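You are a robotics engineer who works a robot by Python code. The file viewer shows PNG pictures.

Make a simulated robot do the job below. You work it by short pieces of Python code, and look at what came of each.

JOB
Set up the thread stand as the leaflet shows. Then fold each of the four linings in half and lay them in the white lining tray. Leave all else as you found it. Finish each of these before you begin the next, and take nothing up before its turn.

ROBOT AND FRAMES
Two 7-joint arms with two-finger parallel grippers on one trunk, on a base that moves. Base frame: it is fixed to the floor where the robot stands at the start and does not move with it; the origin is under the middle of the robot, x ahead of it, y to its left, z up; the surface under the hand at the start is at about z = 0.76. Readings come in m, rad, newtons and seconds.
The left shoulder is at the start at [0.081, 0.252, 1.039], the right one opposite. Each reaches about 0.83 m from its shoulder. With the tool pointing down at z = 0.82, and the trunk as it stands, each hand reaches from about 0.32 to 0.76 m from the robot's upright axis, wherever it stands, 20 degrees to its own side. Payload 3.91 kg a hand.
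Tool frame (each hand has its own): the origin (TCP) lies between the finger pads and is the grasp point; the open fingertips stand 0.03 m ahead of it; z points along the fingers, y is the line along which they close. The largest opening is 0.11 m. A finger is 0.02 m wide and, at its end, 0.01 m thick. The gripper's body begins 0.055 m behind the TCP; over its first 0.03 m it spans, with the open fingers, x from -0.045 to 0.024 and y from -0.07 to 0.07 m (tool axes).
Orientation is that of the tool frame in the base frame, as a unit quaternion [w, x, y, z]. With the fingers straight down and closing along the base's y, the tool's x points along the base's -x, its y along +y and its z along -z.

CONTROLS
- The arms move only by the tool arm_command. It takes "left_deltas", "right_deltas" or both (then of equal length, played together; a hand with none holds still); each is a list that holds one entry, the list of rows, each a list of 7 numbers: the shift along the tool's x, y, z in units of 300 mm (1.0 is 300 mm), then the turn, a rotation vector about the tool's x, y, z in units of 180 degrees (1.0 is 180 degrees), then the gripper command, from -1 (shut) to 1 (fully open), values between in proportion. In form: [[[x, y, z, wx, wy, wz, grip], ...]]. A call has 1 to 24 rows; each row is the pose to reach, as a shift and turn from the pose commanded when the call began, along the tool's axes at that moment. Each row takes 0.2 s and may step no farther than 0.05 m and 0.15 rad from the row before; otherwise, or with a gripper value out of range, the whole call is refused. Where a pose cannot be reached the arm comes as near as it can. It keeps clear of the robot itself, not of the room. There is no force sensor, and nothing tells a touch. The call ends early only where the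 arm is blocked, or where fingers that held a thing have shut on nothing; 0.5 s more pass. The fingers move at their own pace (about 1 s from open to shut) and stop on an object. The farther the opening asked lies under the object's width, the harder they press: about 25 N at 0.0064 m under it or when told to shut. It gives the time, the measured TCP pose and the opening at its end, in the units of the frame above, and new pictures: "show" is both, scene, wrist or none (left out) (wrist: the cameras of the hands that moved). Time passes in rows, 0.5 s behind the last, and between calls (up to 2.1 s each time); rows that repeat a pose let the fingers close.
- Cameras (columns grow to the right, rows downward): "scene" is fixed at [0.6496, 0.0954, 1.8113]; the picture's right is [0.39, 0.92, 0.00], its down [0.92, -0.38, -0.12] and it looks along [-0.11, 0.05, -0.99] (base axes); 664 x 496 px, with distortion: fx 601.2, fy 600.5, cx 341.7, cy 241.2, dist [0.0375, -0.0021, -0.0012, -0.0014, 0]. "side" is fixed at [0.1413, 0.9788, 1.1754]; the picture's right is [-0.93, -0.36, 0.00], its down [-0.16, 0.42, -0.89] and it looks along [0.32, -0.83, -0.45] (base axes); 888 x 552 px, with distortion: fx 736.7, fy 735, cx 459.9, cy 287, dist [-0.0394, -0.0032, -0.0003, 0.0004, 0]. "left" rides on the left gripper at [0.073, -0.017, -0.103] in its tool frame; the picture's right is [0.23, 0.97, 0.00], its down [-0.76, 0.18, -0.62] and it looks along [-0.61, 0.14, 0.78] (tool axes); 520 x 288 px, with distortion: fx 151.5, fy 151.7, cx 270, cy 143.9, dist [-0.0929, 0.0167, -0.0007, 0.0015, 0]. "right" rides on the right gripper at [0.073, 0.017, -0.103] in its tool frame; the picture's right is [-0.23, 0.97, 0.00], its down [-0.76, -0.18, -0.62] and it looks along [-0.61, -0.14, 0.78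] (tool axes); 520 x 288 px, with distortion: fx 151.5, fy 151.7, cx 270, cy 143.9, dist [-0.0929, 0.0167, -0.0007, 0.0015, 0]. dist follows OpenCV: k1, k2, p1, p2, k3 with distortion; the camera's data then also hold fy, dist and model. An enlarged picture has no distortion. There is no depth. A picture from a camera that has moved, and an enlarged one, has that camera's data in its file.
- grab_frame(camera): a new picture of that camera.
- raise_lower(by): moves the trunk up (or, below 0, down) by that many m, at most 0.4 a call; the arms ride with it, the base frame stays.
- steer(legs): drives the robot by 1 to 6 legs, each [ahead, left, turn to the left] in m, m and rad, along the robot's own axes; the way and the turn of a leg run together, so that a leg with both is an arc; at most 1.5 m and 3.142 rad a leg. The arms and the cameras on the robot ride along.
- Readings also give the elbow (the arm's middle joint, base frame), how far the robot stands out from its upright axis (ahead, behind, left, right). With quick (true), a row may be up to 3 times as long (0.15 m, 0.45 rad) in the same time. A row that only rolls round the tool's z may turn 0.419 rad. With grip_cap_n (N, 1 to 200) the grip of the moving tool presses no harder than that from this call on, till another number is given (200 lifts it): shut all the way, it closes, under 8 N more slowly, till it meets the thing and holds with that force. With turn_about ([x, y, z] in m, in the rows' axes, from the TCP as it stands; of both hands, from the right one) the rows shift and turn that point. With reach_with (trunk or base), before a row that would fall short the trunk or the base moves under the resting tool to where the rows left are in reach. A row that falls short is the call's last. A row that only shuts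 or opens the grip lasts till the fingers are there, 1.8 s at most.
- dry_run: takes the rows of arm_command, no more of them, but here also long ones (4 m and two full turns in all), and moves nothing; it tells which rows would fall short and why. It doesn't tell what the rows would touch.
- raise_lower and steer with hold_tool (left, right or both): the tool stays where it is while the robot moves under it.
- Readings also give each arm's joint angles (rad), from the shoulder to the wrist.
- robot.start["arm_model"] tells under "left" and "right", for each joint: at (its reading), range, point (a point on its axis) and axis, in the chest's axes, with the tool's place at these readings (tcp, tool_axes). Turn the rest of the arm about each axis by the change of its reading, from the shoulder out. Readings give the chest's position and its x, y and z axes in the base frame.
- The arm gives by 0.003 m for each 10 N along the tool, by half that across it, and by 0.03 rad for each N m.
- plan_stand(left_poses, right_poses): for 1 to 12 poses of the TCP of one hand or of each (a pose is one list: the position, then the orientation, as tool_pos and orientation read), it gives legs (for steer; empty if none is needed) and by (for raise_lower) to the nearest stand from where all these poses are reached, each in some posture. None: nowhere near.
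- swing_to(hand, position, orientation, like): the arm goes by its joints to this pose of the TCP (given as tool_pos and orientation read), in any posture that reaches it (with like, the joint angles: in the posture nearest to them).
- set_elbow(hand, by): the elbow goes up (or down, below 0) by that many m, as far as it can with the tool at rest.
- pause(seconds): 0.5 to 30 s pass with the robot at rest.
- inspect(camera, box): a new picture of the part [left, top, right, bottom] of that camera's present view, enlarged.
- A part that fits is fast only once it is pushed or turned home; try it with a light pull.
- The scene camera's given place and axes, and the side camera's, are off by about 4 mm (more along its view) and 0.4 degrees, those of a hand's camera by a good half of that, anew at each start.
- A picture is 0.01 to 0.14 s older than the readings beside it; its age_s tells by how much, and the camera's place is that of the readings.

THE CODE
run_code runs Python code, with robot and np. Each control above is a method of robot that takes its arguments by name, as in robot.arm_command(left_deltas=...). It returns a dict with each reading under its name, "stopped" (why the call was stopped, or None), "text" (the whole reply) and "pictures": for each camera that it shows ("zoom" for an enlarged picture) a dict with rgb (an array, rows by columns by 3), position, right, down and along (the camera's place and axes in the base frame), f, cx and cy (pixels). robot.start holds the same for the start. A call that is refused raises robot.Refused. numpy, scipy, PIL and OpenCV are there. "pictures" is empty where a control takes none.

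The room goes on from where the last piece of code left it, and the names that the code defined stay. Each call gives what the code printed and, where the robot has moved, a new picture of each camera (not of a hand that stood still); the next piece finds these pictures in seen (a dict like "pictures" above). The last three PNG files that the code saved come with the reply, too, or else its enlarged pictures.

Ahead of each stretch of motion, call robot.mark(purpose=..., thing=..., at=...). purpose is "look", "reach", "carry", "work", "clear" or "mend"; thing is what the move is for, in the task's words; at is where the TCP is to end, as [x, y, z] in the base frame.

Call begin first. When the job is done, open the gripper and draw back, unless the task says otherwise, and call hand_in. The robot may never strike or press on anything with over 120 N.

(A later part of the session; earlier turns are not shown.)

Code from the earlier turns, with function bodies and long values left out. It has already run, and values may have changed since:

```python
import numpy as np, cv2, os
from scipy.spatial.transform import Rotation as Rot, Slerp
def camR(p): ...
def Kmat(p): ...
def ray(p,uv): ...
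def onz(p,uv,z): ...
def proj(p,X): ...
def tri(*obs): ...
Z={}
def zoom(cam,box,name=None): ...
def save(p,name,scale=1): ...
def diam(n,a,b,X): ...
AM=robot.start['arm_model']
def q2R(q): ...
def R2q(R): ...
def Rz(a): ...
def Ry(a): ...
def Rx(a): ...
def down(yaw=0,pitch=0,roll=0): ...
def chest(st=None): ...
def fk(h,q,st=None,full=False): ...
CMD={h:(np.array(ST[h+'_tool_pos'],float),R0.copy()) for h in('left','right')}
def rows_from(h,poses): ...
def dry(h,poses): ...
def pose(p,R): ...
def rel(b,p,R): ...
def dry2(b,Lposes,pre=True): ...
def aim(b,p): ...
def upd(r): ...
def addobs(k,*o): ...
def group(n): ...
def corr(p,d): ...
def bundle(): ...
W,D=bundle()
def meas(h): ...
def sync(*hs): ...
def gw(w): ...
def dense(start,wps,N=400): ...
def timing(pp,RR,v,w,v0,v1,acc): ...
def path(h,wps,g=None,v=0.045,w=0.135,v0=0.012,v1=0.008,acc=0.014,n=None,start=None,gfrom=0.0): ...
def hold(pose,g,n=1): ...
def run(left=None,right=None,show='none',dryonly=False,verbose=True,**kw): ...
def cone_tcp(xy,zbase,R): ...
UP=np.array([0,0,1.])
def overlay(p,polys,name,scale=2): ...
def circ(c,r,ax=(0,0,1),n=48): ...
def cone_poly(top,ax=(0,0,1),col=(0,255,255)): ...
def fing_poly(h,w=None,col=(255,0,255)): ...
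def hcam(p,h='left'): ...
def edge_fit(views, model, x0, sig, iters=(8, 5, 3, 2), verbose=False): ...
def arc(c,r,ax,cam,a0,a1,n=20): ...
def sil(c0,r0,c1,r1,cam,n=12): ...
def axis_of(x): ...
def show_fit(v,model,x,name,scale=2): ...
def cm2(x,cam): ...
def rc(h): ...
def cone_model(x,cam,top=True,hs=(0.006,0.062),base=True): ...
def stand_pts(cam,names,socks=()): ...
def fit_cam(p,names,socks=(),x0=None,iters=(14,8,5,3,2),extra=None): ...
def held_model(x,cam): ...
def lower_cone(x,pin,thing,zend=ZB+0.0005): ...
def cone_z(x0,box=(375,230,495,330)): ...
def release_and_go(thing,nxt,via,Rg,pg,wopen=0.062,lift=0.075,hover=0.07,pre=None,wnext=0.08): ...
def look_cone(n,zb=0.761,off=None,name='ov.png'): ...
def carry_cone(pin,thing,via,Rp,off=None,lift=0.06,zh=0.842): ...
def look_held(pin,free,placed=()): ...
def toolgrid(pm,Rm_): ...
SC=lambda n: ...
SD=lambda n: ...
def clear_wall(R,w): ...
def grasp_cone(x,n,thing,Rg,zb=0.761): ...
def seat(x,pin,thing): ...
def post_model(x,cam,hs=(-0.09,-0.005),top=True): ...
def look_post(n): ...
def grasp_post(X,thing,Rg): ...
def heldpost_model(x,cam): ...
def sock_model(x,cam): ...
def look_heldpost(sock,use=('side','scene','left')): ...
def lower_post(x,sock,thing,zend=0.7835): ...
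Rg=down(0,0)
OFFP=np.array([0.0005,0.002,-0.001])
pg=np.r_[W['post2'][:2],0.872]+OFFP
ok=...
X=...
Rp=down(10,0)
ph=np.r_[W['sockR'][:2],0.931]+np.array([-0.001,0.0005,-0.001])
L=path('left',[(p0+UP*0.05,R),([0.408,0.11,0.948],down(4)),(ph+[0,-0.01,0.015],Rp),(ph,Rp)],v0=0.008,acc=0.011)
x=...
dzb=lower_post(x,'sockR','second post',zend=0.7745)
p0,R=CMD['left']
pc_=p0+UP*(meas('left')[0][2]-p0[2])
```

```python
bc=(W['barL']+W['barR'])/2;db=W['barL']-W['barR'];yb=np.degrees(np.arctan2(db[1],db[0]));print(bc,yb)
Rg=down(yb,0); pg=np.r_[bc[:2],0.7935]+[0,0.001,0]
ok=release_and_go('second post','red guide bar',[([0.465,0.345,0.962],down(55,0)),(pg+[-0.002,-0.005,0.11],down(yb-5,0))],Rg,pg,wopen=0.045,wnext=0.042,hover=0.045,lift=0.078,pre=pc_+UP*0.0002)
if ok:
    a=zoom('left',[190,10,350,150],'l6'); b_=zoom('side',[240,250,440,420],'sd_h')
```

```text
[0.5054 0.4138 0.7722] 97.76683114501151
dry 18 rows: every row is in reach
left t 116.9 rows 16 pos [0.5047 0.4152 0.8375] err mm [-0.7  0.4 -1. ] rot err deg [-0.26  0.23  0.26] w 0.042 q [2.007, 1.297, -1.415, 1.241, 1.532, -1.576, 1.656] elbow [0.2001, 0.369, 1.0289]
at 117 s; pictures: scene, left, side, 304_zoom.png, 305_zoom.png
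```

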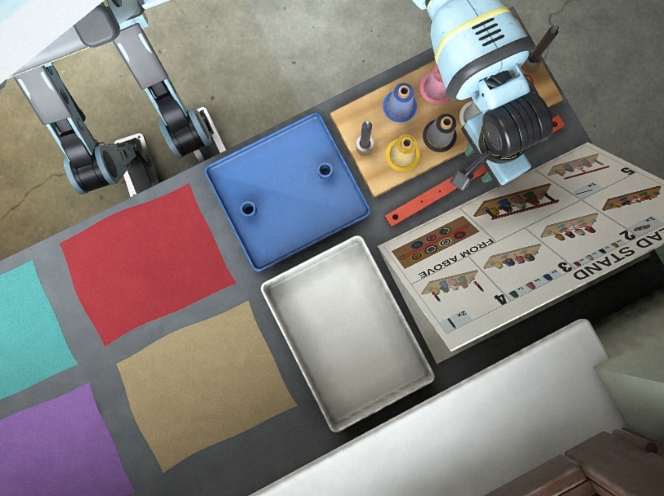

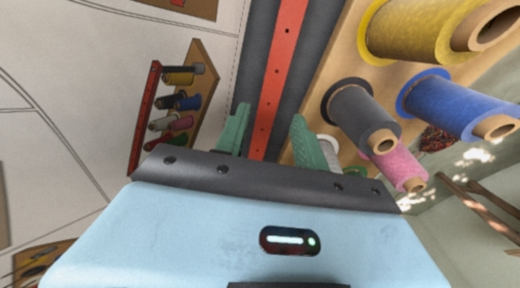

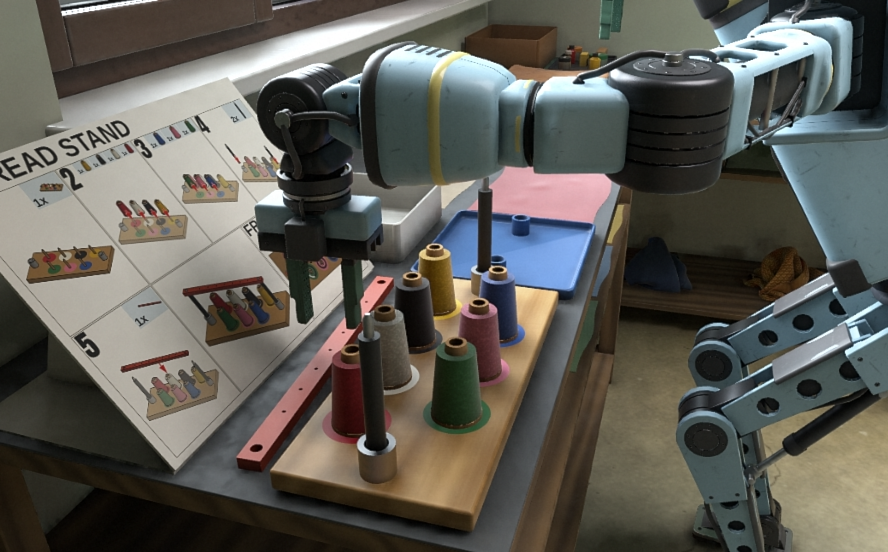

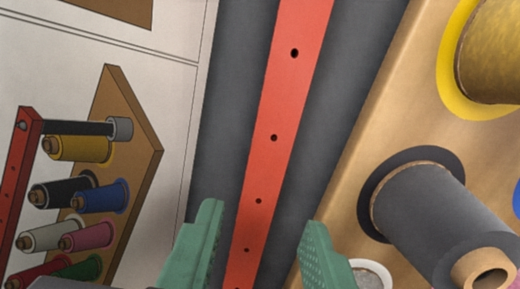

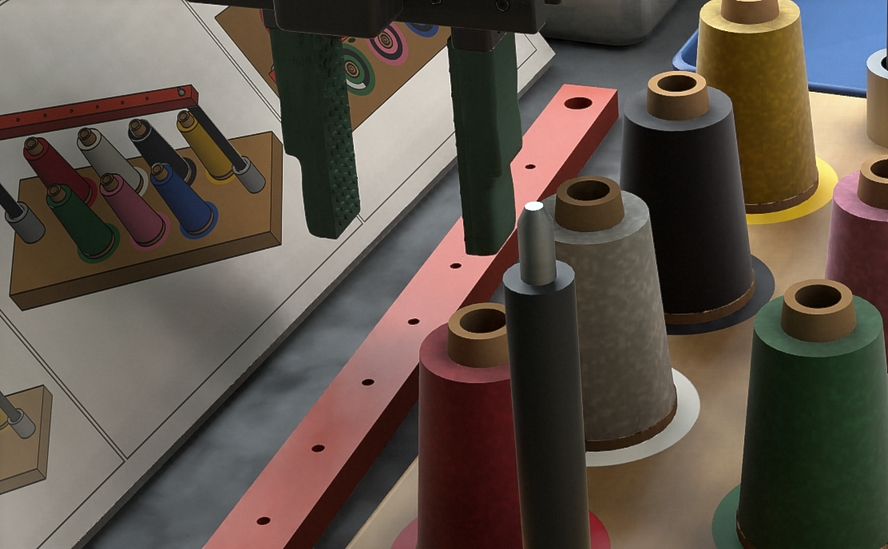

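```python
p=hcam(Z['l6']);hh=onz(p,[(294.5,53),(274,138),(258.5,201),(246.5,250)],0.771);print(hh)
ub=db/np.linalg.norm(db)
hw=onz(SC('sc_bar1'),[(251.5,167.5),(360,104),(468,41.5)],0.7722);print(hw,(hw-bc)@ub)
print('lateral',(hh-bc)@np.cross(ub,UP),'along',(hh-bc)@ub)
a=zoom('scene',[505,0,616,83],'sc_pL');a=zoom('scene',[320,90,431,173],'sc_pR')
a=zoom('side',[330,160,520,360],'sd_pp')
```

```text
[[0.5181 0.3405 0.771 ]
 [0.5131 0.3777 0.771 ]
 [0.5082 0.4146 0.771 ]
 [0.5033 0.4516 0.771 ]]
[[0.5202 0.3037 0.7722]
 [0.5152 0.3404 0.7722]
 [0.5103 0.377  0.7722]] [-0.1111 -0.0741 -0.0372]
lateral [0.0028 0.0027 0.0029 0.0031] along [-0.0744 -0.0369  0.0004  0.0377]
at 117 s; pictures: 307_zoom.png, 308_zoom.png, 309_zoom.png
```

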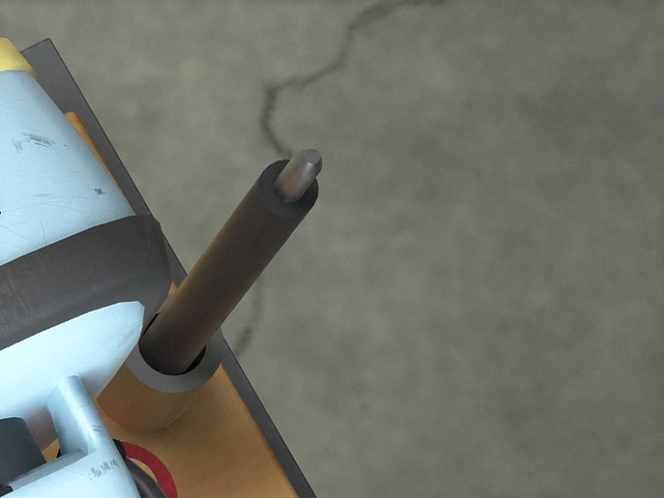

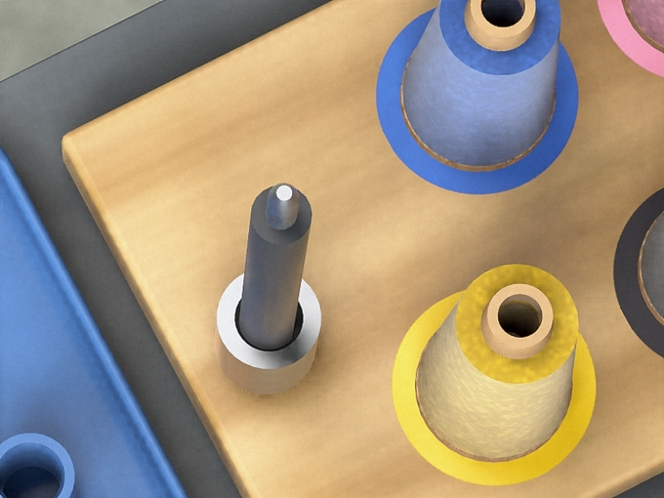

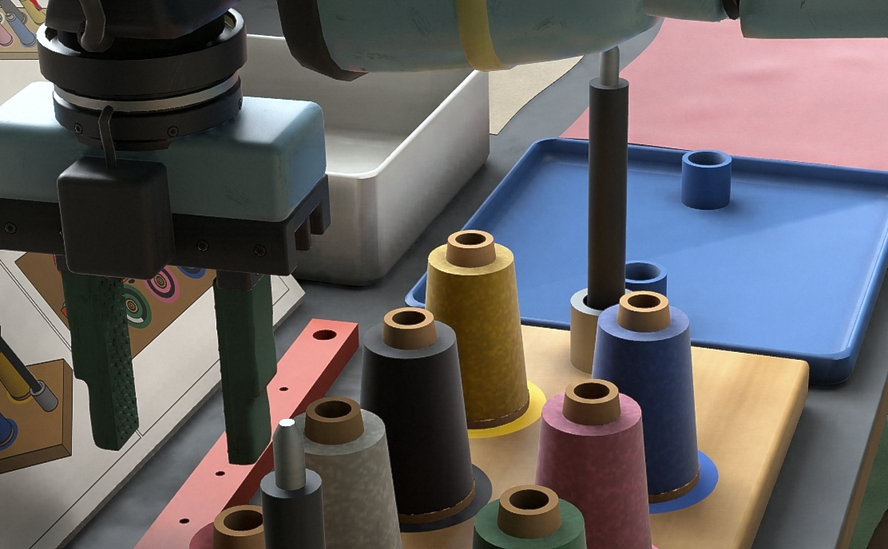

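```python
tL,e=tri((SC('sc_pL'),(313,156)),(SD('sd_pp'),(286.5,423)));print('tipL',tL,e,W['sockL'])
tR=onz(SC('sc_pR'),(284.5,193),tL[2]);print('tipR',tR,W['sockR'],tri((SC('sc_pR'),(282,213)),(SD('sd_pp'),(609,83))),np.linalg.norm(tL-tR))
pg=np.array([0.5080,0.4144,0.7938]);sync('left')
L=path('left',[(pg+UP*0.03,Rg),(pg,Rg)],v=0.018,v1=0.005);L+=hold(L[-1],-1,1)
if 'every row' in run(L,dryonly=True):
    robot.mark(purpose='reach',thing='red guide bar',at=list(pg))
    run(L)
    a=zoom('left',[190,10,350,150],'l6'); b_=zoom('side',[270,300,410,400],'sd_h')
```

```text
tipL [0.3672 0.5758 0.9246] [0.0002, 0.0002] [0.367  0.5757 0.8102]
tipR [0.3948 0.2466 0.9246] [0.3944 0.2473 0.8101] (array([0.3944, 0.247 , 0.9066]), [0.0, 0.0]) 0.330346020245973
dry 4 rows: every row is in reach
left t 118.5 rows 4 pos [0.508  0.4141 0.7937] err mm [ 0.  -0.3 -0.1] rot err deg [0.32 0.02 0.26] w 0.0215 q [1.916, 1.276, -1.426, 1.222, 1.529, -1.47, 1.658] elbow [0.205, 0.3669, 1.0159]
at 119 s; pictures: scene, left, side, 312_zoom.png, 313_zoom.png
```

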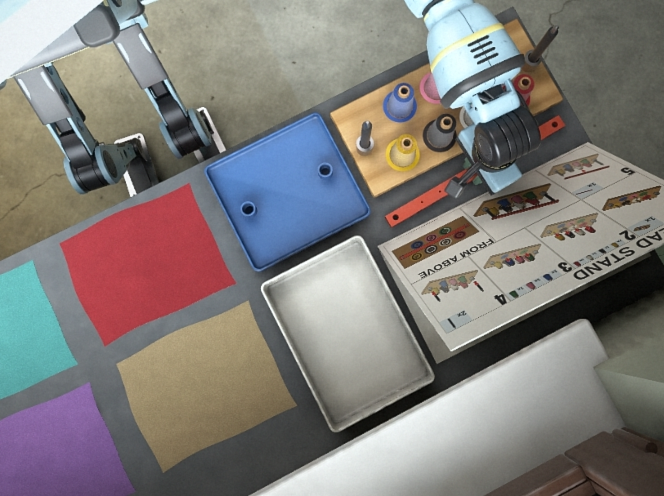

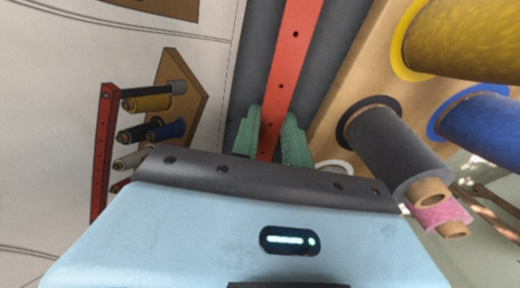

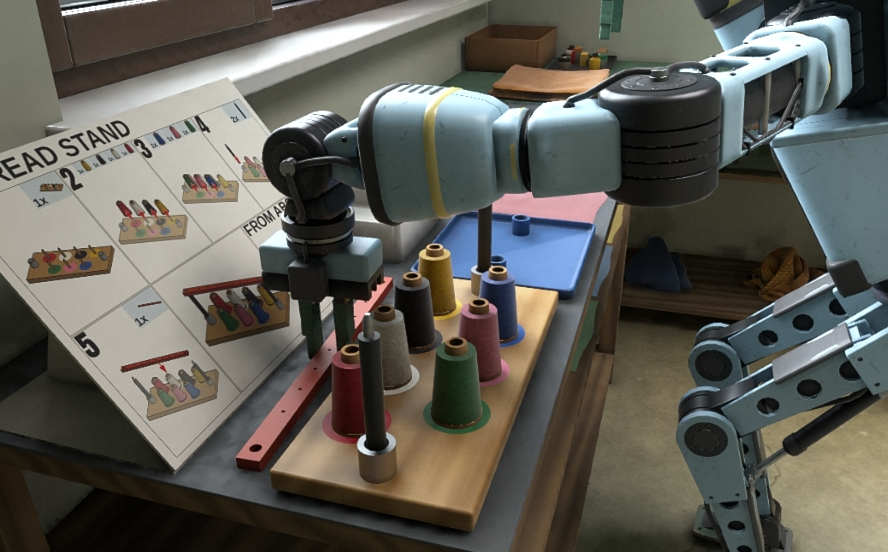

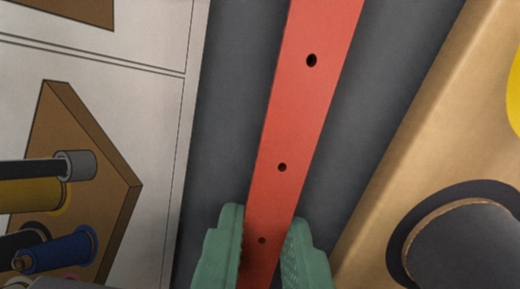

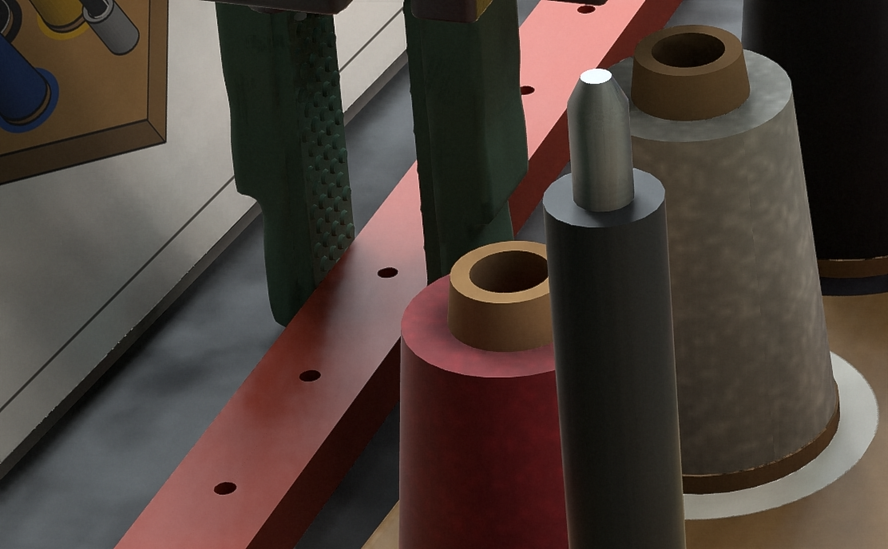

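```python
sync('left');p0,R=CMD['left']
tc=(tL+tR)/2;dt=tL-tR;yt=np.degrees(np.arctan2(dt[1],dt[0]));Rp=Rz(yt-yb)@R
ph=np.r_[tc[:2],0.969]+[0.001,0,0]
L=path('left',[(p0+UP*0.08,R),([0.485,0.414,0.955],Rz(-0.5)@R),([0.43,0.412,0.982],Rz(-2)@R),(ph+[0.004,0,0.007],Rp),(ph,Rp)],v=0.035,v0=0.008,acc=0.008,v1=0.005)
if 'every row' in run(L,dryonly=True):
    robot.mark(purpose='carry',thing='red guide bar',at=list(ph-UP*0.03))
    run(L)
    a=zoom('scene',[505,0,616,83],'sc_pL');a=zoom('scene',[320,90,431,173],'sc_pR')
    a=zoom('side',[310,270,440,360],'sd_pL')
```

```text
dry 11 rows: every row is in reach
left t 121.1 rows 11 pos [0.3818 0.4119 0.9697] err mm [-0.2  0.7  0.7] rot err deg [-0.08 -0.08 -0.11] w 0.0215 q [2.187, 1.623, -1.25, 1.649, 1.593, -1.923, 1.691] elbow [0.0929, 0.391, 1.0519]
at 121 s; pictures: scene, left, side, 317_zoom.png, 318_zoom.png, 319_zoom.png
```

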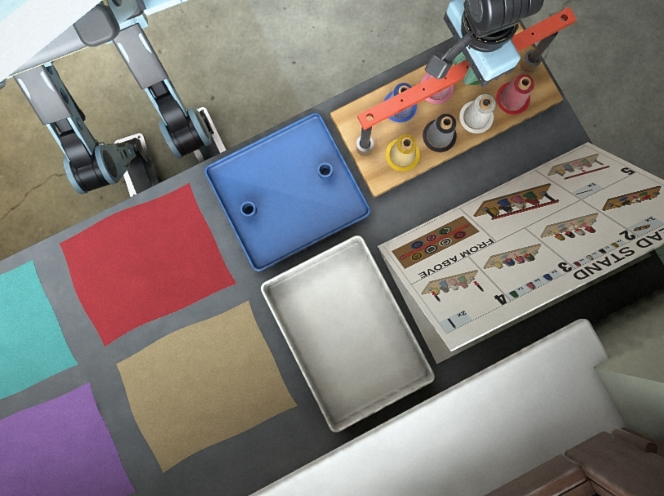

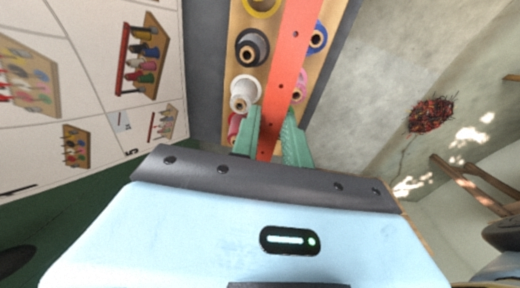

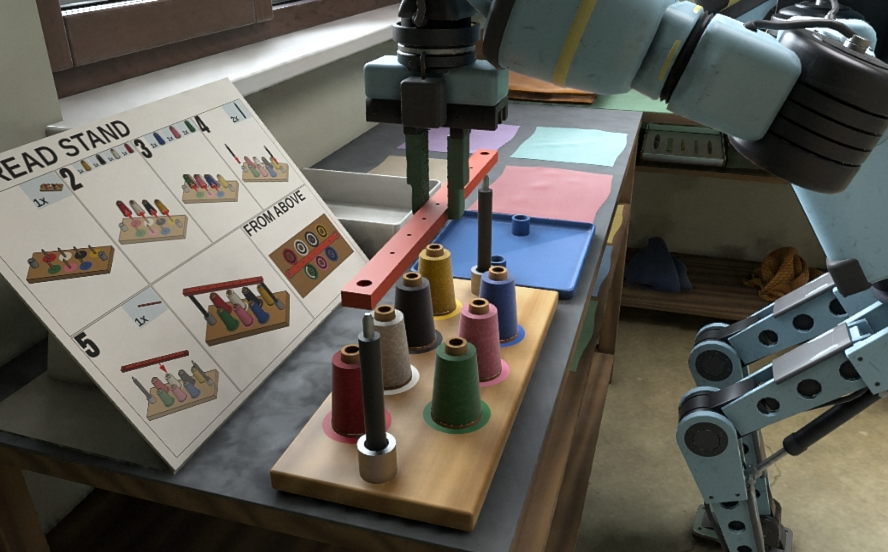

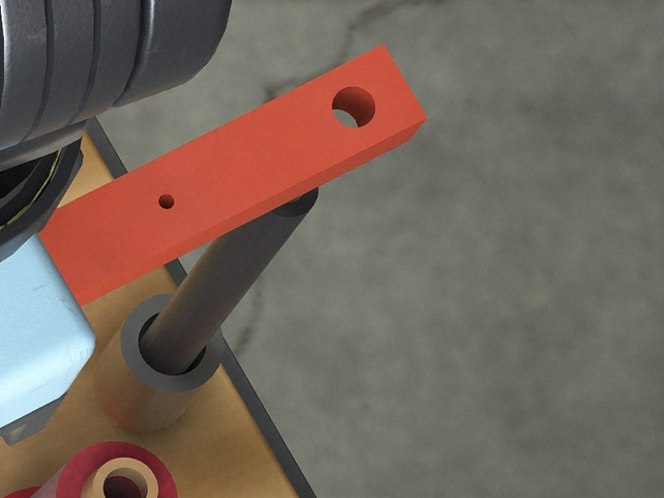

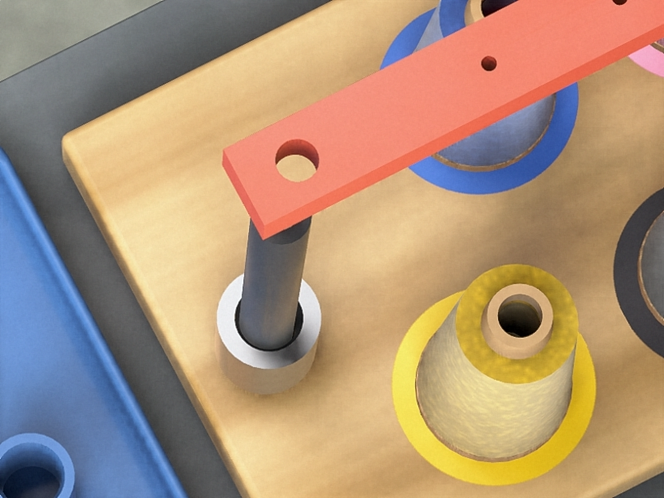

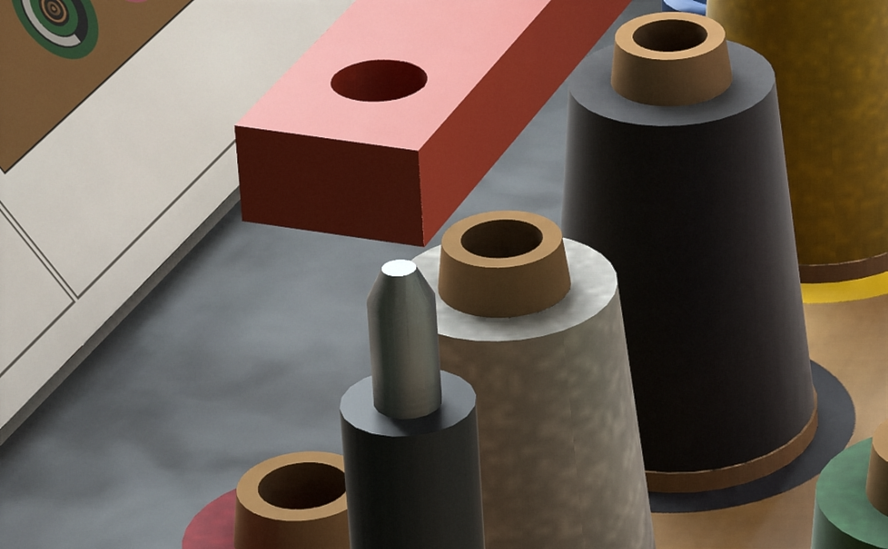

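```python
a=zoom('side',[440,130,530,210],'sd_pR')
hL,e=tri((SC('sc_pL'),(353.5,106.5)),(SD('sd_pL'),(379,80.5)));print('holeL',hL,e,(tL-hL)*1000)
print('tipL again',tri((SC('sc_pL'),(313,156)),(SD('sd_pL'),(399,268))))
hR=onz(SC('sc_pR'),(297,160),hL[2]);print('holeR',hR,(tR-hR)*1000,proj(SD('sd_pR'),[hR,tR]))
```

```text
holeL [0.3672 0.5773 0.9496] [0.0002, 0.0002] [  0.0158  -1.5041 -25.0226]
tipL again (array([0.3672, 0.5758, 0.9246]), [0.0003, 0.0003])
holeR [0.3954 0.2486 0.9496] [ -0.5805  -1.9886 -25.0226] [[438.8166 154.3157]
 [444.5498 304.38  ]]
at 121 s; pictures: 321_zoom.png
```

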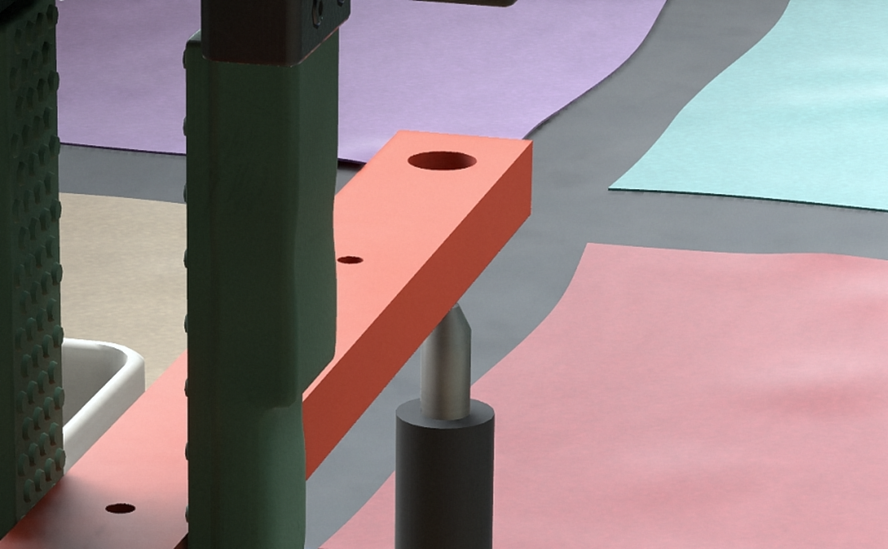

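```python
hR,e=tri((SC('sc_pR'),(297,160)),(SD('sd_pR'),(442,160.5)));print(hR,e,(tR-hR)*1000)
sync('left');p0,R=CMD['left'];d=((tL-hL)+(tR-hR))/2;d[2]=0;print(d)
L=[(p0+d-UP*z,R,-1) for z in(0.005,0.012,0.019,0.026,0.0325)]
robot.mark(purpose='carry',thing='red guide bar',at=list(L[-1][0]))
run(L)
a=zoom('side',[310,290,440,380],'sd_pL');a=zoom('side',[440,150,530,230],'sd_pR')
```

```text
[0.395  0.2488 0.9487] [0.0002, 0.0002] [ -0.1525  -2.1036 -24.0617]
[-0.0001 -0.0018  0.    ]
left t 122.5 rows 5 pos [0.3819 0.4104 0.9391] err mm [0.2 0.3 1.9] rot err deg [ 0.08 -0.08  0.16] w 0.0215 q [2.129, 1.653, -1.292, 1.684, 1.597, -1.822, 1.696] elbow [0.084, 0.391, 1.0508]
at 123 s; pictures: scene, left, side, 323_zoom.png, 324_zoom.png
```

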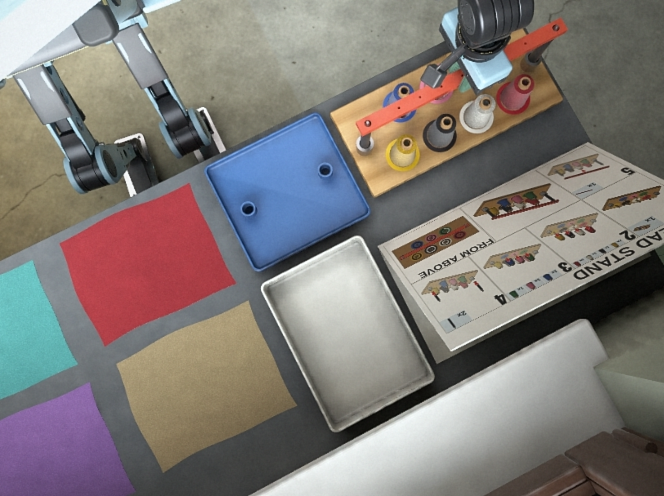

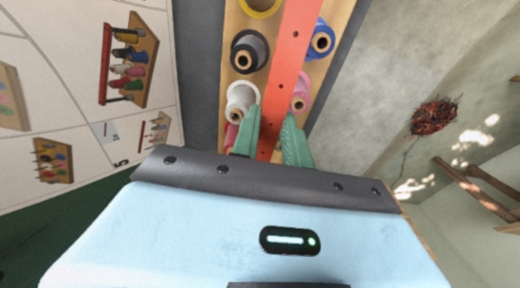

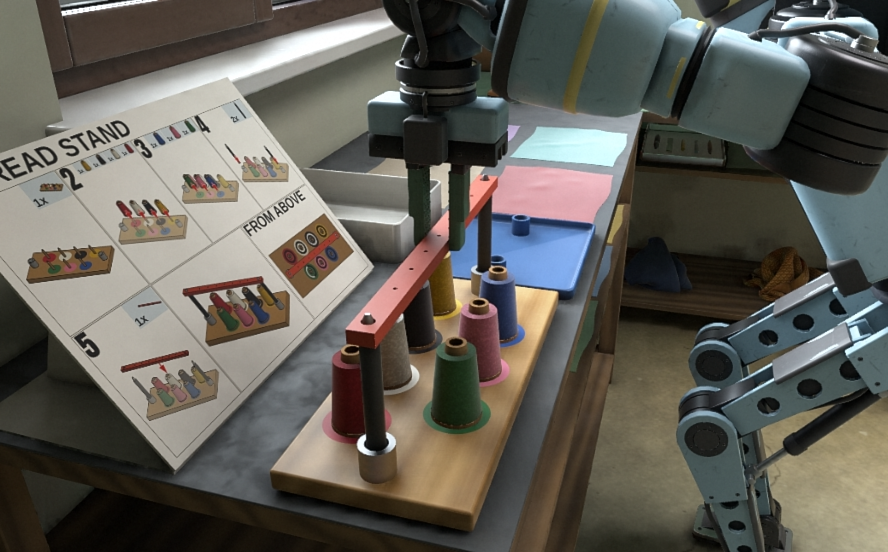

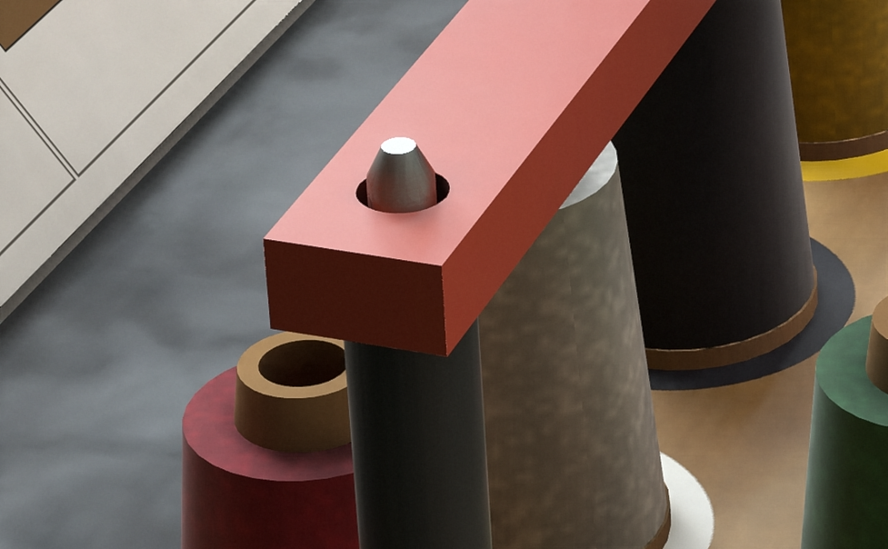

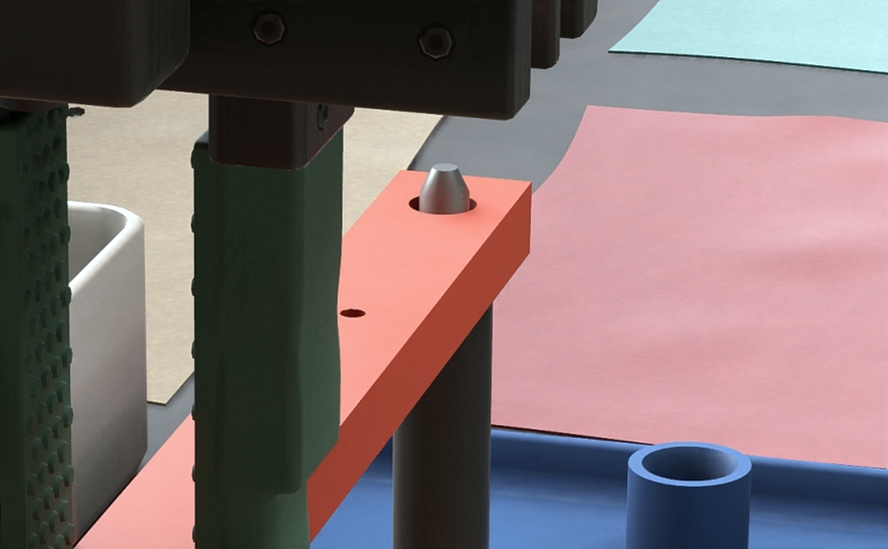

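```python
ZT=0.761
def ortho(views,x0,x1,y0,y1,z,res=0.001):
    xs=np.arange(x1,x0,-res);ys=np.arange(y1,y0,-res);XX,YY=np.meshgrid(xs,ys,indexing='ij')
    pts=np.c_[XX.ravel(),YY.ravel(),np.full(XX.size,z)];outs=[]
    for v in views:
        uv=proj(v,pts).astype(np.float32)
        outs.append(cv2.remap(v['rgb'],uv[:,0].reshape(XX.shape),uv[:,1].reshape(XX.shape),cv2.INTER_CUBIC))
    return outs
def grid(a,x0,x1,y0,y1,res=0.001,step=0.05):
    a=a.copy()
    for x_ in np.arange(np.ceil(x0/step)*step,x1,step):
        r_=int(round((x1-x_)/res));cv2.line(a,(0,r_),(8,r_),(255,255,0),1);cv2.putText(a,'%.2f'%x_,(10,r_+4),0,0.35,(255,255,0),1,cv2.LINE_AA)
    for y_ in np.arange(np.ceil(y0/step)*step,y1,step):
        c_=int(round((y1-y_)/res));cv2.line(a,(c_,0),(c_,8),(255,255,0),1);cv2.putText(a,'%.2f'%y_,(c_-16,20),0,0.33,(255,255,0),1,cv2.LINE_AA)
    return a
scn=corr(robot.grab_frame(camera='scene')['pictures']['scene'],D['scene'])
vs=corr(zoom('side',[350,105,650,235],'sd_cl2'),D['side'])
o=ortho([scn,vs],0.28,0.88,-0.68,0.25,ZT)
save(grid(o[0],0.28,0.88,-0.68,0.25),'ov1.png');save(grid(o[1],0.28,0.88,-0.68,0.25),'ov2.png')
save(zoom('side',[530,190,830,552]),'ov3.png')
```

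```text
at 123 s; pictures: ov1.png, ov2.png, ov3.png
```

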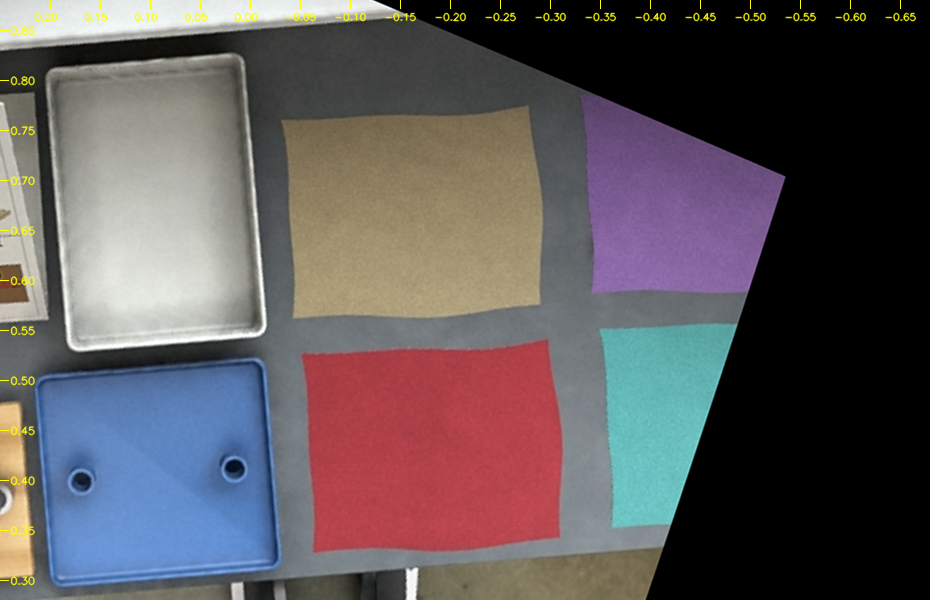

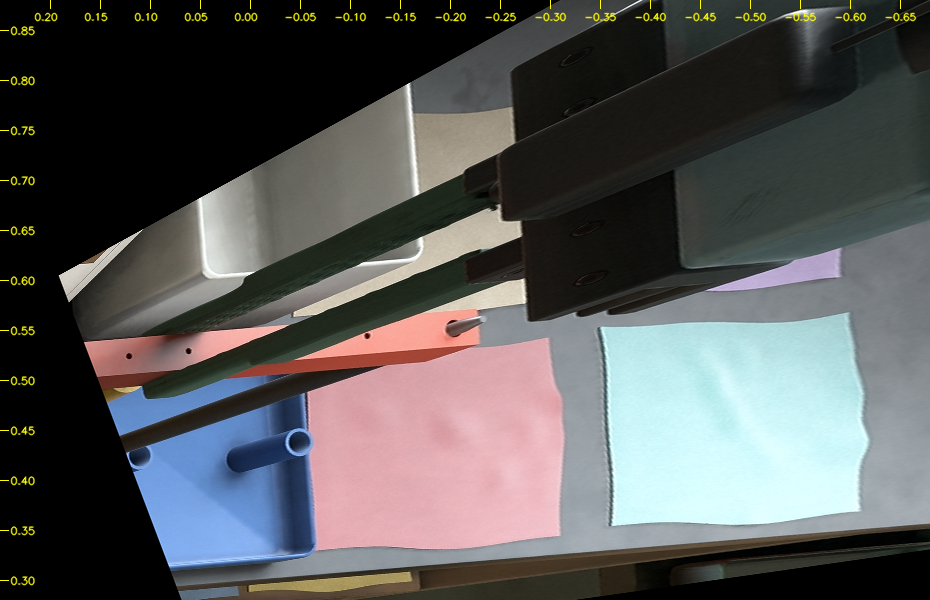

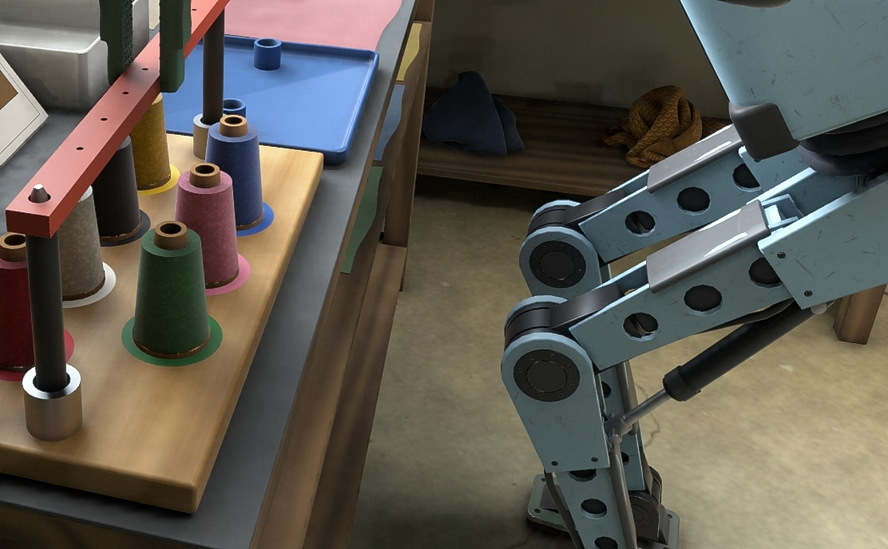

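```python
vz=corr(zoom('side',[530,190,830,552]),D['side'])
print('toe',onz(vz,[(528,515),(540,475)],0.03),'heel',onz(vz,(678,515),0.03))
print('knee front',[onz(vz,(502,370),z) for z in(0.38,0.41)])
print('shelf edge',[onz(vz,[(402,290),(352,545)],z) for z in(0.1,0.2,0.3)], 'leg foot',onz(vz,(400,290),0.0))
print('side table leg',onz(vz,(855,343),0.0))
def outline(img,x0,x1,y0,y1,seed,tol=18,res=0.001):
    lab=cv2.cvtColor(cv2.GaussianBlur(img,(5,5),0),cv2.COLOR_RGB2LAB).astype(float)
    r_,c_=int((x1-seed[0])/res),int((y1-seed[1])/res);ref=lab[r_-8:r_+8,c_-8:c_+8].reshape(-1,3).mean(0)
    ab=ref[1:]-128;m=((lab[...,1:]-128)@ab/(ab@ab)>0.5)&(np.abs((lab[...,1]-128)*ab[1]-(lab[...,2]-128)*ab[0])/np.linalg.norm(ab)<tol)
    m=cv2.morphologyEx(m.astype(np.uint8),cv2.MORPH_OPEN,np.ones((3,3)))
    n,l=cv2.connectedComponents(m);m=(l==l[r_,c_]).astype(np.uint8)
    c=max(cv2.findContours(m,0,1)[0],key=len)[:,0,:];return np.c_[x1-c[:,1]*res,y1-c[:,0]*res],m
def rect(pts):
    (cx,cy),(w,h),a=cv2.minAreaRect((pts*1000).astype(np.float32));M_=cv2.moments((pts*1000).astype(np.float32))
    return np.array([M_['m10'],M_['m01']])/M_['m00']/1000,(round(w),round(h)),round(a,1),round(M_['m00']/100)
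EX=(0.28,0.88,-0.68,0.25)
o2=ortho([SD('sd_cl')],*EX,ZT)[0]
CL={}
for n,img,seed in[('red',o[0],(0.43,-0.18)),('tan',o[0],(0.67,-0.16)),('teal',o[1],(0.46,-0.48)),('purple',o2,(0.7,-0.46))]:
    pts,m=outline(img,*EX,seed);CL[n]=pts;print(n,rect(pts))
save(grid(o2,*EX),'ov1.png')
```

```text
toe [[ 0.0985 -0.258   0.03  ]
 [ 0.0896 -0.3446  0.03  ]] heel [-0.0958 -0.3324  0.03  ]
knee front [array([ 0.1602, -0.0993,  0.38  ]), array([ 0.1595, -0.0587,  0.41  ])]
shelf edge [array([[ 0.353 , -0.6426,  0.1   ],
       [ 0.3039, -0.0504,  0.1   ]]), array([[ 0.3333, -0.4918,  0.2   ],
       [ 0.2888,  0.0452,  0.2   ]]), array([[ 0.3136, -0.341 ,  0.3   ],
       [ 0.2736,  0.1409,  0.3   ]])] leg foot [ 0.3763 -0.792   0.    ]
side table leg [-0.3988 -0.9118  0.    ]
red (array([ 0.4323, -0.1835]), (205, 254), 3.4, 487)
tan (array([ 0.6657, -0.1639]), (204, 254), 3.2, 488)
teal (array([ 0.4595, -0.4832]), (206, 263), 3.2, 499)
purple (array([ 0.6847, -0.4394]), (206, 416), 3.3, 565)
at 123 s; pictures: ov1.png
```

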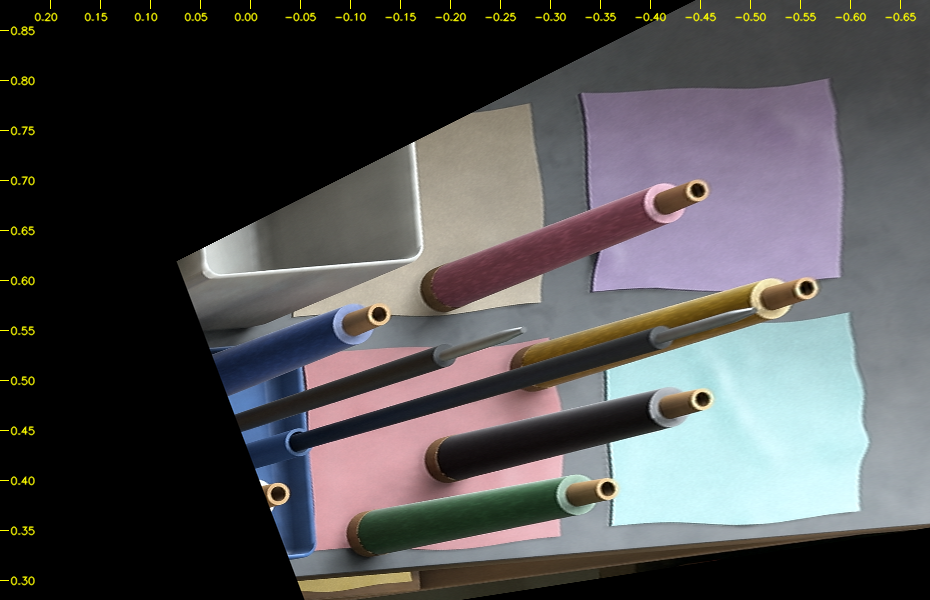

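```python
CH0=(np.array([0.061,0.0,1.0505]),np.array([[0.8331,0,-0.5531],[0,1,0],[0.5531,0,0.8331]]).T)
def st_of(b,ch=None):
    c,C=ch or CH0;Rb=Rz(b[2]);return {'chest position':Rb@c+[b[0],b[1],0],'chest axes':(Rb@C).T}
def ik(h,p,R,q0,st,ez=None,it=60):
    q=np.array(q0,float);lim=np.array(AM[h]['range'])
    for _ in range(it):
        t,Rt,pts,ax=fk(h,q,st,True)
        e=np.r_[p-t,Rot.from_matrix(R@Rt.T).as_rotvec()*0.3]
        J=np.r_[np.cross(ax,t-pts).T,ax.T*0.3]
        if ez is not None:
            Je=np.cross(ax,pts[3]-pts)[:,2];Je[3:]=0;J=np.r_[J,Je[None]*0.1];e=np.r_[e,(ez-pts[3][2])*0.1]
        dq=J.T@np.linalg.solve(J@J.T+1e-5*np.eye(len(e)),e);dq*=min(1,0.3/np.abs(dq).max());q=np.clip(q+dq,lim[:,0],lim[:,1])
        if np.abs(dq).max()<1e-4:break
    return q,np.linalg.norm(e[:6])
def spheres(h,q,st):
    t,Rt,pts,ax=fk(h,q,st,True);S=[];s,e,w=pts[1],pts[3],pts[5];L=np.linalg.norm(w-e)
    for f in np.linspace(0.2,0.85,5):S.append((*(s+(e-s)*f),0.05))
    S.append((*e,0.066))
    for d,r in[(0.07,.048),(0.11,.048),(0.15,.052),(0.19,.062),(0.22,.066),(0.26,.045)]:S.append((*(e+(w-e)*d/L),r))
    S.append((*w,0.058))
    for c,r in[((0,0,-.135),.042),((0,.035,-.08),.033),((0,-.035,-.08),.033),((0,0,-.08),.033),((-.03,0,-.085),.022),((.078,-.017 if h=='left' else .017,-.108),.023),((0,0,-.03),.02)]:S.append((*(t+Rt@np.array(c)),r))
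    return np.array(S)
def envclear(S):
    c,r=S[:,:3],S[:,3];o={}
    def seg(a,b):
        a,b=np.array(a),np.array(b);u=np.clip((c-a)@(b-a)/((b-a)@(b-a)),0,1);return np.linalg.norm(c-a-u[:,None]*(b-a),axis=1)
    o['bar']=(seg([.396,.232,.913],[.366,.59,.913])-r-.014).min()
    xs=0.82-0.072*(c[:,1]+0.1);o['sill']=(np.hypot(np.maximum(xs-c[:,0],0),np.maximum(np.abs(c[:,2]-0.96)-0.017,0))-r).min()
    A=np.array([.56,.204,.768]);u=np.array([.747,.213,1.0])-A;v=np.array([.535,.62,.765])-A
    d=c-A;a=np.clip(d@u/(u@u),0,1);b=np.clip(d@v/(v@v),0,1);o['leaf']=(np.linalg.norm(d-a[:,None]*u-b[:,None]*v,axis=1)-r).min()
    return o
TIP=np.array([0.009,0,0.032])
PN,PF=22,10
def pinch_poses(c,yaw,z,sn=-0.088,sf=0.070,pn=None,pf=None):
    u=Rz(yaw)[:,0];o={}
    for h,s,pt in(('left',sn,PN if pn is None else pn),('right',sf,PF if pf is None else pf)):
        R=down(yaw,pt);o[h]=(np.r_[c[:2],z]+u*s-R@TIP,R)
    return o
QN={'left':[2.1,1.0,-1.4,1.8,1.4,-1.5,0.9],'right':[2.1,1.0,-1.4,1.8,-1.4,1.5,-2.2]}
def evalb(b,c,z,yaw=3.3,ez=None,ch=None,**k):
    st=st_of(b,ch);ps=pinch_poses(c,yaw,z,**k);S={};Q={};E={}
    for h in ps:
        Q[h],E[h]=ik(h,*ps[h],QN[h],st,ez=(ez or {}).get(h,1.04));S[h]=spheres(h,Q[h],st)
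    d=(np.linalg.norm(S['left'][:,None,:3]-S['right'][None,:,:3],axis=2)-S['left'][:,None,3]-S['right'][None,:,3]).min()
    env={k_:min(envclear(S[h])[k_] for h in S) for k_ in('bar','sill','leaf')}
    return 'err %.3f %.3f arms %.3f '%(E['left'],E['right'],d)+' '.join('%s %.3f'%kv for kv in env.items())+' q4 %.2f %.2f q6 %.2f %.2f q7 %.2f %.2f'%tuple(Q[h][i] for i in(3,5,6) for h in S)
CC={'red':np.array([0.4323,-0.1835]),'tan':np.array([0.6657,-0.1639]),'teal':np.array([0.4595,-0.483]),'purple':np.array([0.693,-0.463])}
for b in[(0.06,-0.1,20),(0.06,-0.05,20),(0.06,-0.1,30),(0.06,-0.15,30),(0.09,0.0,10),(0.1,0.05,0)]:
    print(b)
    for nm,c,z in[('tray end',(0.678,0.14),0.77),('tray in',(0.685,0.03),0.94),('tan',CC['tan'],ZT),('tan up',CC['tan'],0.94)]:
        print('  ',nm,evalb(b,c,z))
```

```text
(0.06, -0.1, 20)
   tray end err 0.000 0.148 arms -0.004 bar 0.024 sill 0.080 leaf -0.011 q4 1.67 0.10 q6 -1.18 1.32 q7 1.12 -2.45
   tray in err 0.000 0.000 arms 0.008 bar 0.050 sill 0.043 leaf 0.121 q4 1.50 0.69 q6 -1.77 1.92 q7 1.06 -2.42
   tan err 0.037 0.000 arms 0.011 bar 0.092 sill 0.061 leaf 0.259 q4 1.15 1.49 q6 -1.24 1.29 q7 1.40 -2.08
   tan up err 0.067 0.000 arms 0.011 bar 0.091 sill 0.074 leaf 0.258 q4 1.12 1.43 q6 -1.82 1.89 q7 1.15 -2.19
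(0.06, -0.05, 20)
   tray end err 0.000 0.039 arms 0.008 bar 0.028 sill 0.033 leaf 0.011 q4 1.65 0.30 q6 -1.21 1.22 q7 1.21 -2.42
   tray in err 0.000 0.000 arms 0.024 bar 0.048 sill 0.043 leaf 0.121 q4 1.42 0.95 q6 -1.78 1.90 q7 1.09 -2.27
   tan err 0.138 0.000 arms 0.007 bar 0.064 sill 0.061 leaf 0.208 q4 1.00 1.55 q6 -1.23 1.28 q7 1.39 -2.15
   tan up err 0.166 0.000 arms 0.028 bar 0.062 sill 0.074 leaf 0.229 q4 0.99 1.49 q6 -1.82 1.87 q7 1.14 -2.24
(0.06, -0.1, 30)
   tray end err 0.000 0.000 arms 0.030 bar 0.022 sill 0.027 leaf 0.014 q4 1.45 0.59 q6 -1.13 1.27 q7 0.98 -2.14
   tray in err 0.000 0.000 arms 0.030 bar 0.065 sill 0.043 leaf 0.121 q4 1.28 1.09 q6 -1.72 1.91 q7 0.90 -2.12
   tan err 0.169 0.000 arms 0.039 bar 0.075 sill 0.061 leaf 0.178 q4 1.03 1.68 q6 -1.20 1.30 q7 1.29 -2.02
   tan up err 0.195 0.000 arms 0.061 bar 0.072 sill 0.074 leaf 0.211 q4 1.02 1.63 q6 -1.79 1.89 q7 1.06 -2.11
(0.06, -0.15, 30)
   tray end err 0.000 0.208 arms 0.004 bar 0.023 sill 0.084 leaf -0.002 q4 1.45 0.16 q6 -1.11 1.33 q7 0.88 -2.42
   tray in err 0.000 0.000 arms 0.030 bar 0.071 sill 0.043 leaf 0.121 q4 1.34 0.86 q6 -1.70 1.92 q7 0.85 -2.21
   tan err 0.082 0.000 arms 0.014 bar 0.101 sill 0.061 leaf 0.250 q4 1.12 1.61 q6 -1.19 1.31 q7 1.26 -1.95
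   tan up err 0.110 0.000 arms 0.017 bar 0.099 sill 0.074 leaf 0.274 q4 1.10 1.56 q6 -1.77 1.90 q7 1.03 -2.06
(0.09, 0.0, 10)
   tray end err 0.000 0.000 arms 0.022 bar 0.045 sill 0.027 leaf 0.014 q4 1.91 0.51 q6 -1.33 1.24 q7 1.49 -2.29
   tray in err 0.000 0.000 arms 0.021 bar 0.062 sill 0.043 leaf 0.121 q4 1.65 0.98 q6 -1.88 1.90 q7 1.36 -2.29
   tan err 0.083 0.000 arms -0.006 bar 0.074 sill 0.061 leaf 0.203 q4 1.10 1.53 q6 -1.31 1.27 q7 1.58 -2.21
   tan up err 0.112 0.000 arms -0.011 bar 0.072 sill 0.074 leaf 0.201 q4 1.08 1.47 q6 -1.89 1.87 q7 1.32 -2.31
(0.1, 0.05, 0)
   tray end err 0.000 0.052 arms 0.039 bar 0.060 sill 0.008 leaf 0.049 q4 2.05 0.35 q6 -1.41 1.19 q7 1.70 -2.51
   tray in err 0.000 0.000 arms 0.001 bar 0.064 sill 0.043 leaf 0.121 q4 1.74 0.85 q6 -1.95 1.89 q7 1.54 -2.45
   tan err 0.046 0.000 arms -0.002 bar 0.069 sill 0.061 leaf 0.181 q4 1.09 1.37 q6 -1.35 1.24 q7 1.68 -2.37
   tan up err 0.077 0.000 arms -0.007 bar 0.068 sill 0.074 leaf 0.179 q4 1.06 1.32 q6 -1.93 1.85 q7 1.42 -2.47
at 123 s; pictures: none, as the robot has not moved
```

```python
def evaln(b,c,z,yaw=3.3,ez=None,Q0=None,**k):
    st=st_of(b);ps=pinch_poses(c,yaw,z,**k);S={};Q={};E={}
    for h in ps:
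        Q[h],E[h]=ik(h,*ps[h],(Q0 or QN)[h],st,ez=(ez or {}).get(h,1.06),it=25);S[h]=spheres(h,Q[h],st)
    dd=(np.linalg.norm(S['left'][:,None,:3]-S['right'][None,:,:3],axis=2)-S['left'][:,None,3]-S['right'][None,:,3])
    env={k_:min(envclear(S[h])[k_] for h in S) for k_ in('bar','sill','leaf')}
    return dict(err=max(E.values()),arms=dd.min(),pair=np.unravel_index(dd.argmin(),dd.shape),Q=Q,**env)
def kneegap(b):
    th=np.radians(b[2]);k=Rz(b[2])@np.array([0.16,-0.17*np.sign(b[2] or 1),0])+[b[0],b[1],0];return 0.303-0.08*k[1]-k[0]
kw=dict(sn=-0.090,sf=0.073,pn=26,pf=10)
for th in(15,25,35):
    for by in(-0.15,-0.1,-0.05,0.0,0.05):
        b=[0,by,th];b[0]=kneegap(b)-0.045
        rs=[evaln(b,c,z,**kw) for c,z in[((0.682,0.135),0.77),((0.685,0.03),0.94)]]
        print(np.round(b,3),[(round(r['err'],3),round(r['arms'],3),tuple(map(int,r['pair'])),round(r['bar'],3),round(r['Q']['left'][1],2),round(r['Q']['right'][3],2)) for r in rs])
```

```text
[ 0.081 -0.15  15.   ] [(np.float64(0.534), np.float64(0.081), (12, 15), np.float64(0.026), np.float64(0.64), np.float64(0.33)), (np.float64(0.081), np.float64(0.016), (12, 9), np.float64(0.068), np.float64(0.37), np.float64(0.03))]
[ 0.077 -0.1   15.   ] [(np.float64(0.299), np.float64(0.056), (12, 18), np.float64(0.029), np.float64(0.51), np.float64(0.35)), (np.float64(0.0), np.float64(0.017), (15, 8), np.float64(0.067), np.float64(0.23), np.float64(0.52))]
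[ 0.073 -0.05  15.   ] [(np.float64(0.162), np.float64(0.016), (12, 9), np.float64(0.033), np.float64(0.37), np.float64(0.19)), (np.float64(0.0), np.float64(0.033), (15, 8), np.float64(0.068), np.float64(0.09), np.float64(0.82))]
[ 0.069  0.    15.   ] [(np.float64(0.0), np.float64(0.038), (12, 9), np.float64(0.036), np.float64(0.23), np.float64(0.57)), (np.float64(0.0), np.float64(0.037), (15, 8), np.float64(0.068), np.float64(-0.06), np.float64(1.0))]
[ 0.065  0.05  15.   ] [(np.float64(0.0), np.float64(0.044), (17, 18), np.float64(0.038), np.float64(0.09), np.float64(0.85)), (np.float64(0.0), np.float64(0.035), (15, 8), np.float64(0.068), np.float64(-0.21), np.float64(1.12))]
[ 0.06 -0.15 25.  ] [(np.float64(0.348), np.float64(0.027), (12, 15), np.float64(0.025), np.float64(0.33), np.float64(0.14)), (np.float64(0.0), np.float64(0.027), (15, 8), np.float64(0.082), np.float64(0.1), np.float64(0.56))]
[ 0.056 -0.1   25.   ] [(np.float64(0.165), np.float64(0.032), (17, 18), np.float64(0.025), np.float64(0.22), np.float64(0.46)), (np.float64(0.0), np.float64(0.042), (15, 9), np.float64(0.077), np.float64(-0.04), np.float64(0.87))]
[ 0.052 -0.05  25.   ] [(np.float64(0.0), np.float64(0.044), (17, 18), np.float64(0.026), np.float64(0.1), np.float64(0.6)), (np.float64(0.0), np.float64(0.044), (17, 18), np.float64(0.075), np.float64(-0.18), np.float64(1.05))]
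[ 0.048  0.    25.   ] [(np.float64(0.0), np.float64(0.044), (17, 18), np.float64(0.027), np.float64(-0.04), np.float64(0.89)), (np.float64(0.0), np.float64(0.044), (17, 18), np.float64(0.074), np.float64(-0.32), np.float64(1.18))]
[ 0.044  0.05  25.   ] [(np.float64(0.0), np.float64(0.044), (17, 18), np.float64(0.028), np.float64(-0.17), np.float64(1.08)), (np.float64(0.057), np.float64(0.026), (17, 18), np.float64(0.076), np.float64(-0.4), np.float64(1.27))]
[ 0.045 -0.15  35.   ] [(np.float64(0.172), np.float64(0.031), (12, 9), np.float64(0.03), np.float64(0.03), np.float64(0.27)), (np.float64(0.0), np.float64(0.044), (17, 18), np.float64(0.109), np.float64(-0.19), np.float64(0.93))]
[ 0.041 -0.1   35.   ] [(np.float64(0.0), np.float64(0.044), (17, 18), np.float64(0.028), np.float64(-0.08), np.float64(0.68)), (np.float64(0.0), np.float64(0.044), (17, 18), np.float64(0.104), np.float64(-0.32), np.float64(1.12))]
[ 0.037 -0.05  35.   ] [(np.float64(0.0), np.float64(0.044), (17, 18), np.float64(0.026), np.float64(-0.19), np.float64(0.96)), (np.float64(0.039), np.float64(0.034), (17, 18), np.float64(0.102), np.float64(-0.4), np.float64(1.25))]
[ 0.033  0.    35.   ] [(np.float64(0.0), np.float64(0.044), (17, 18), np.float64(0.025), np.float64(-0.32), np.float64(1.14)), (np.float64(0.131), np.float64(0.044), (15, 18), np.float64(0.103), np.float64(-0.4), np.float64(1.35))]
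[ 0.029  0.05  35.   ] [(np.float64(0.043), np.float64(0.034), (17, 18), np.float64(0.023), np.float64(-0.4), np.float64(1.28)), (np.float64(0.212), np.float64(0.093), (15, 18), np.float64(0.104), np.float64(-0.4), np.float64(1.41))]
at 123 s; pictures: none, as the robot has not moved
```

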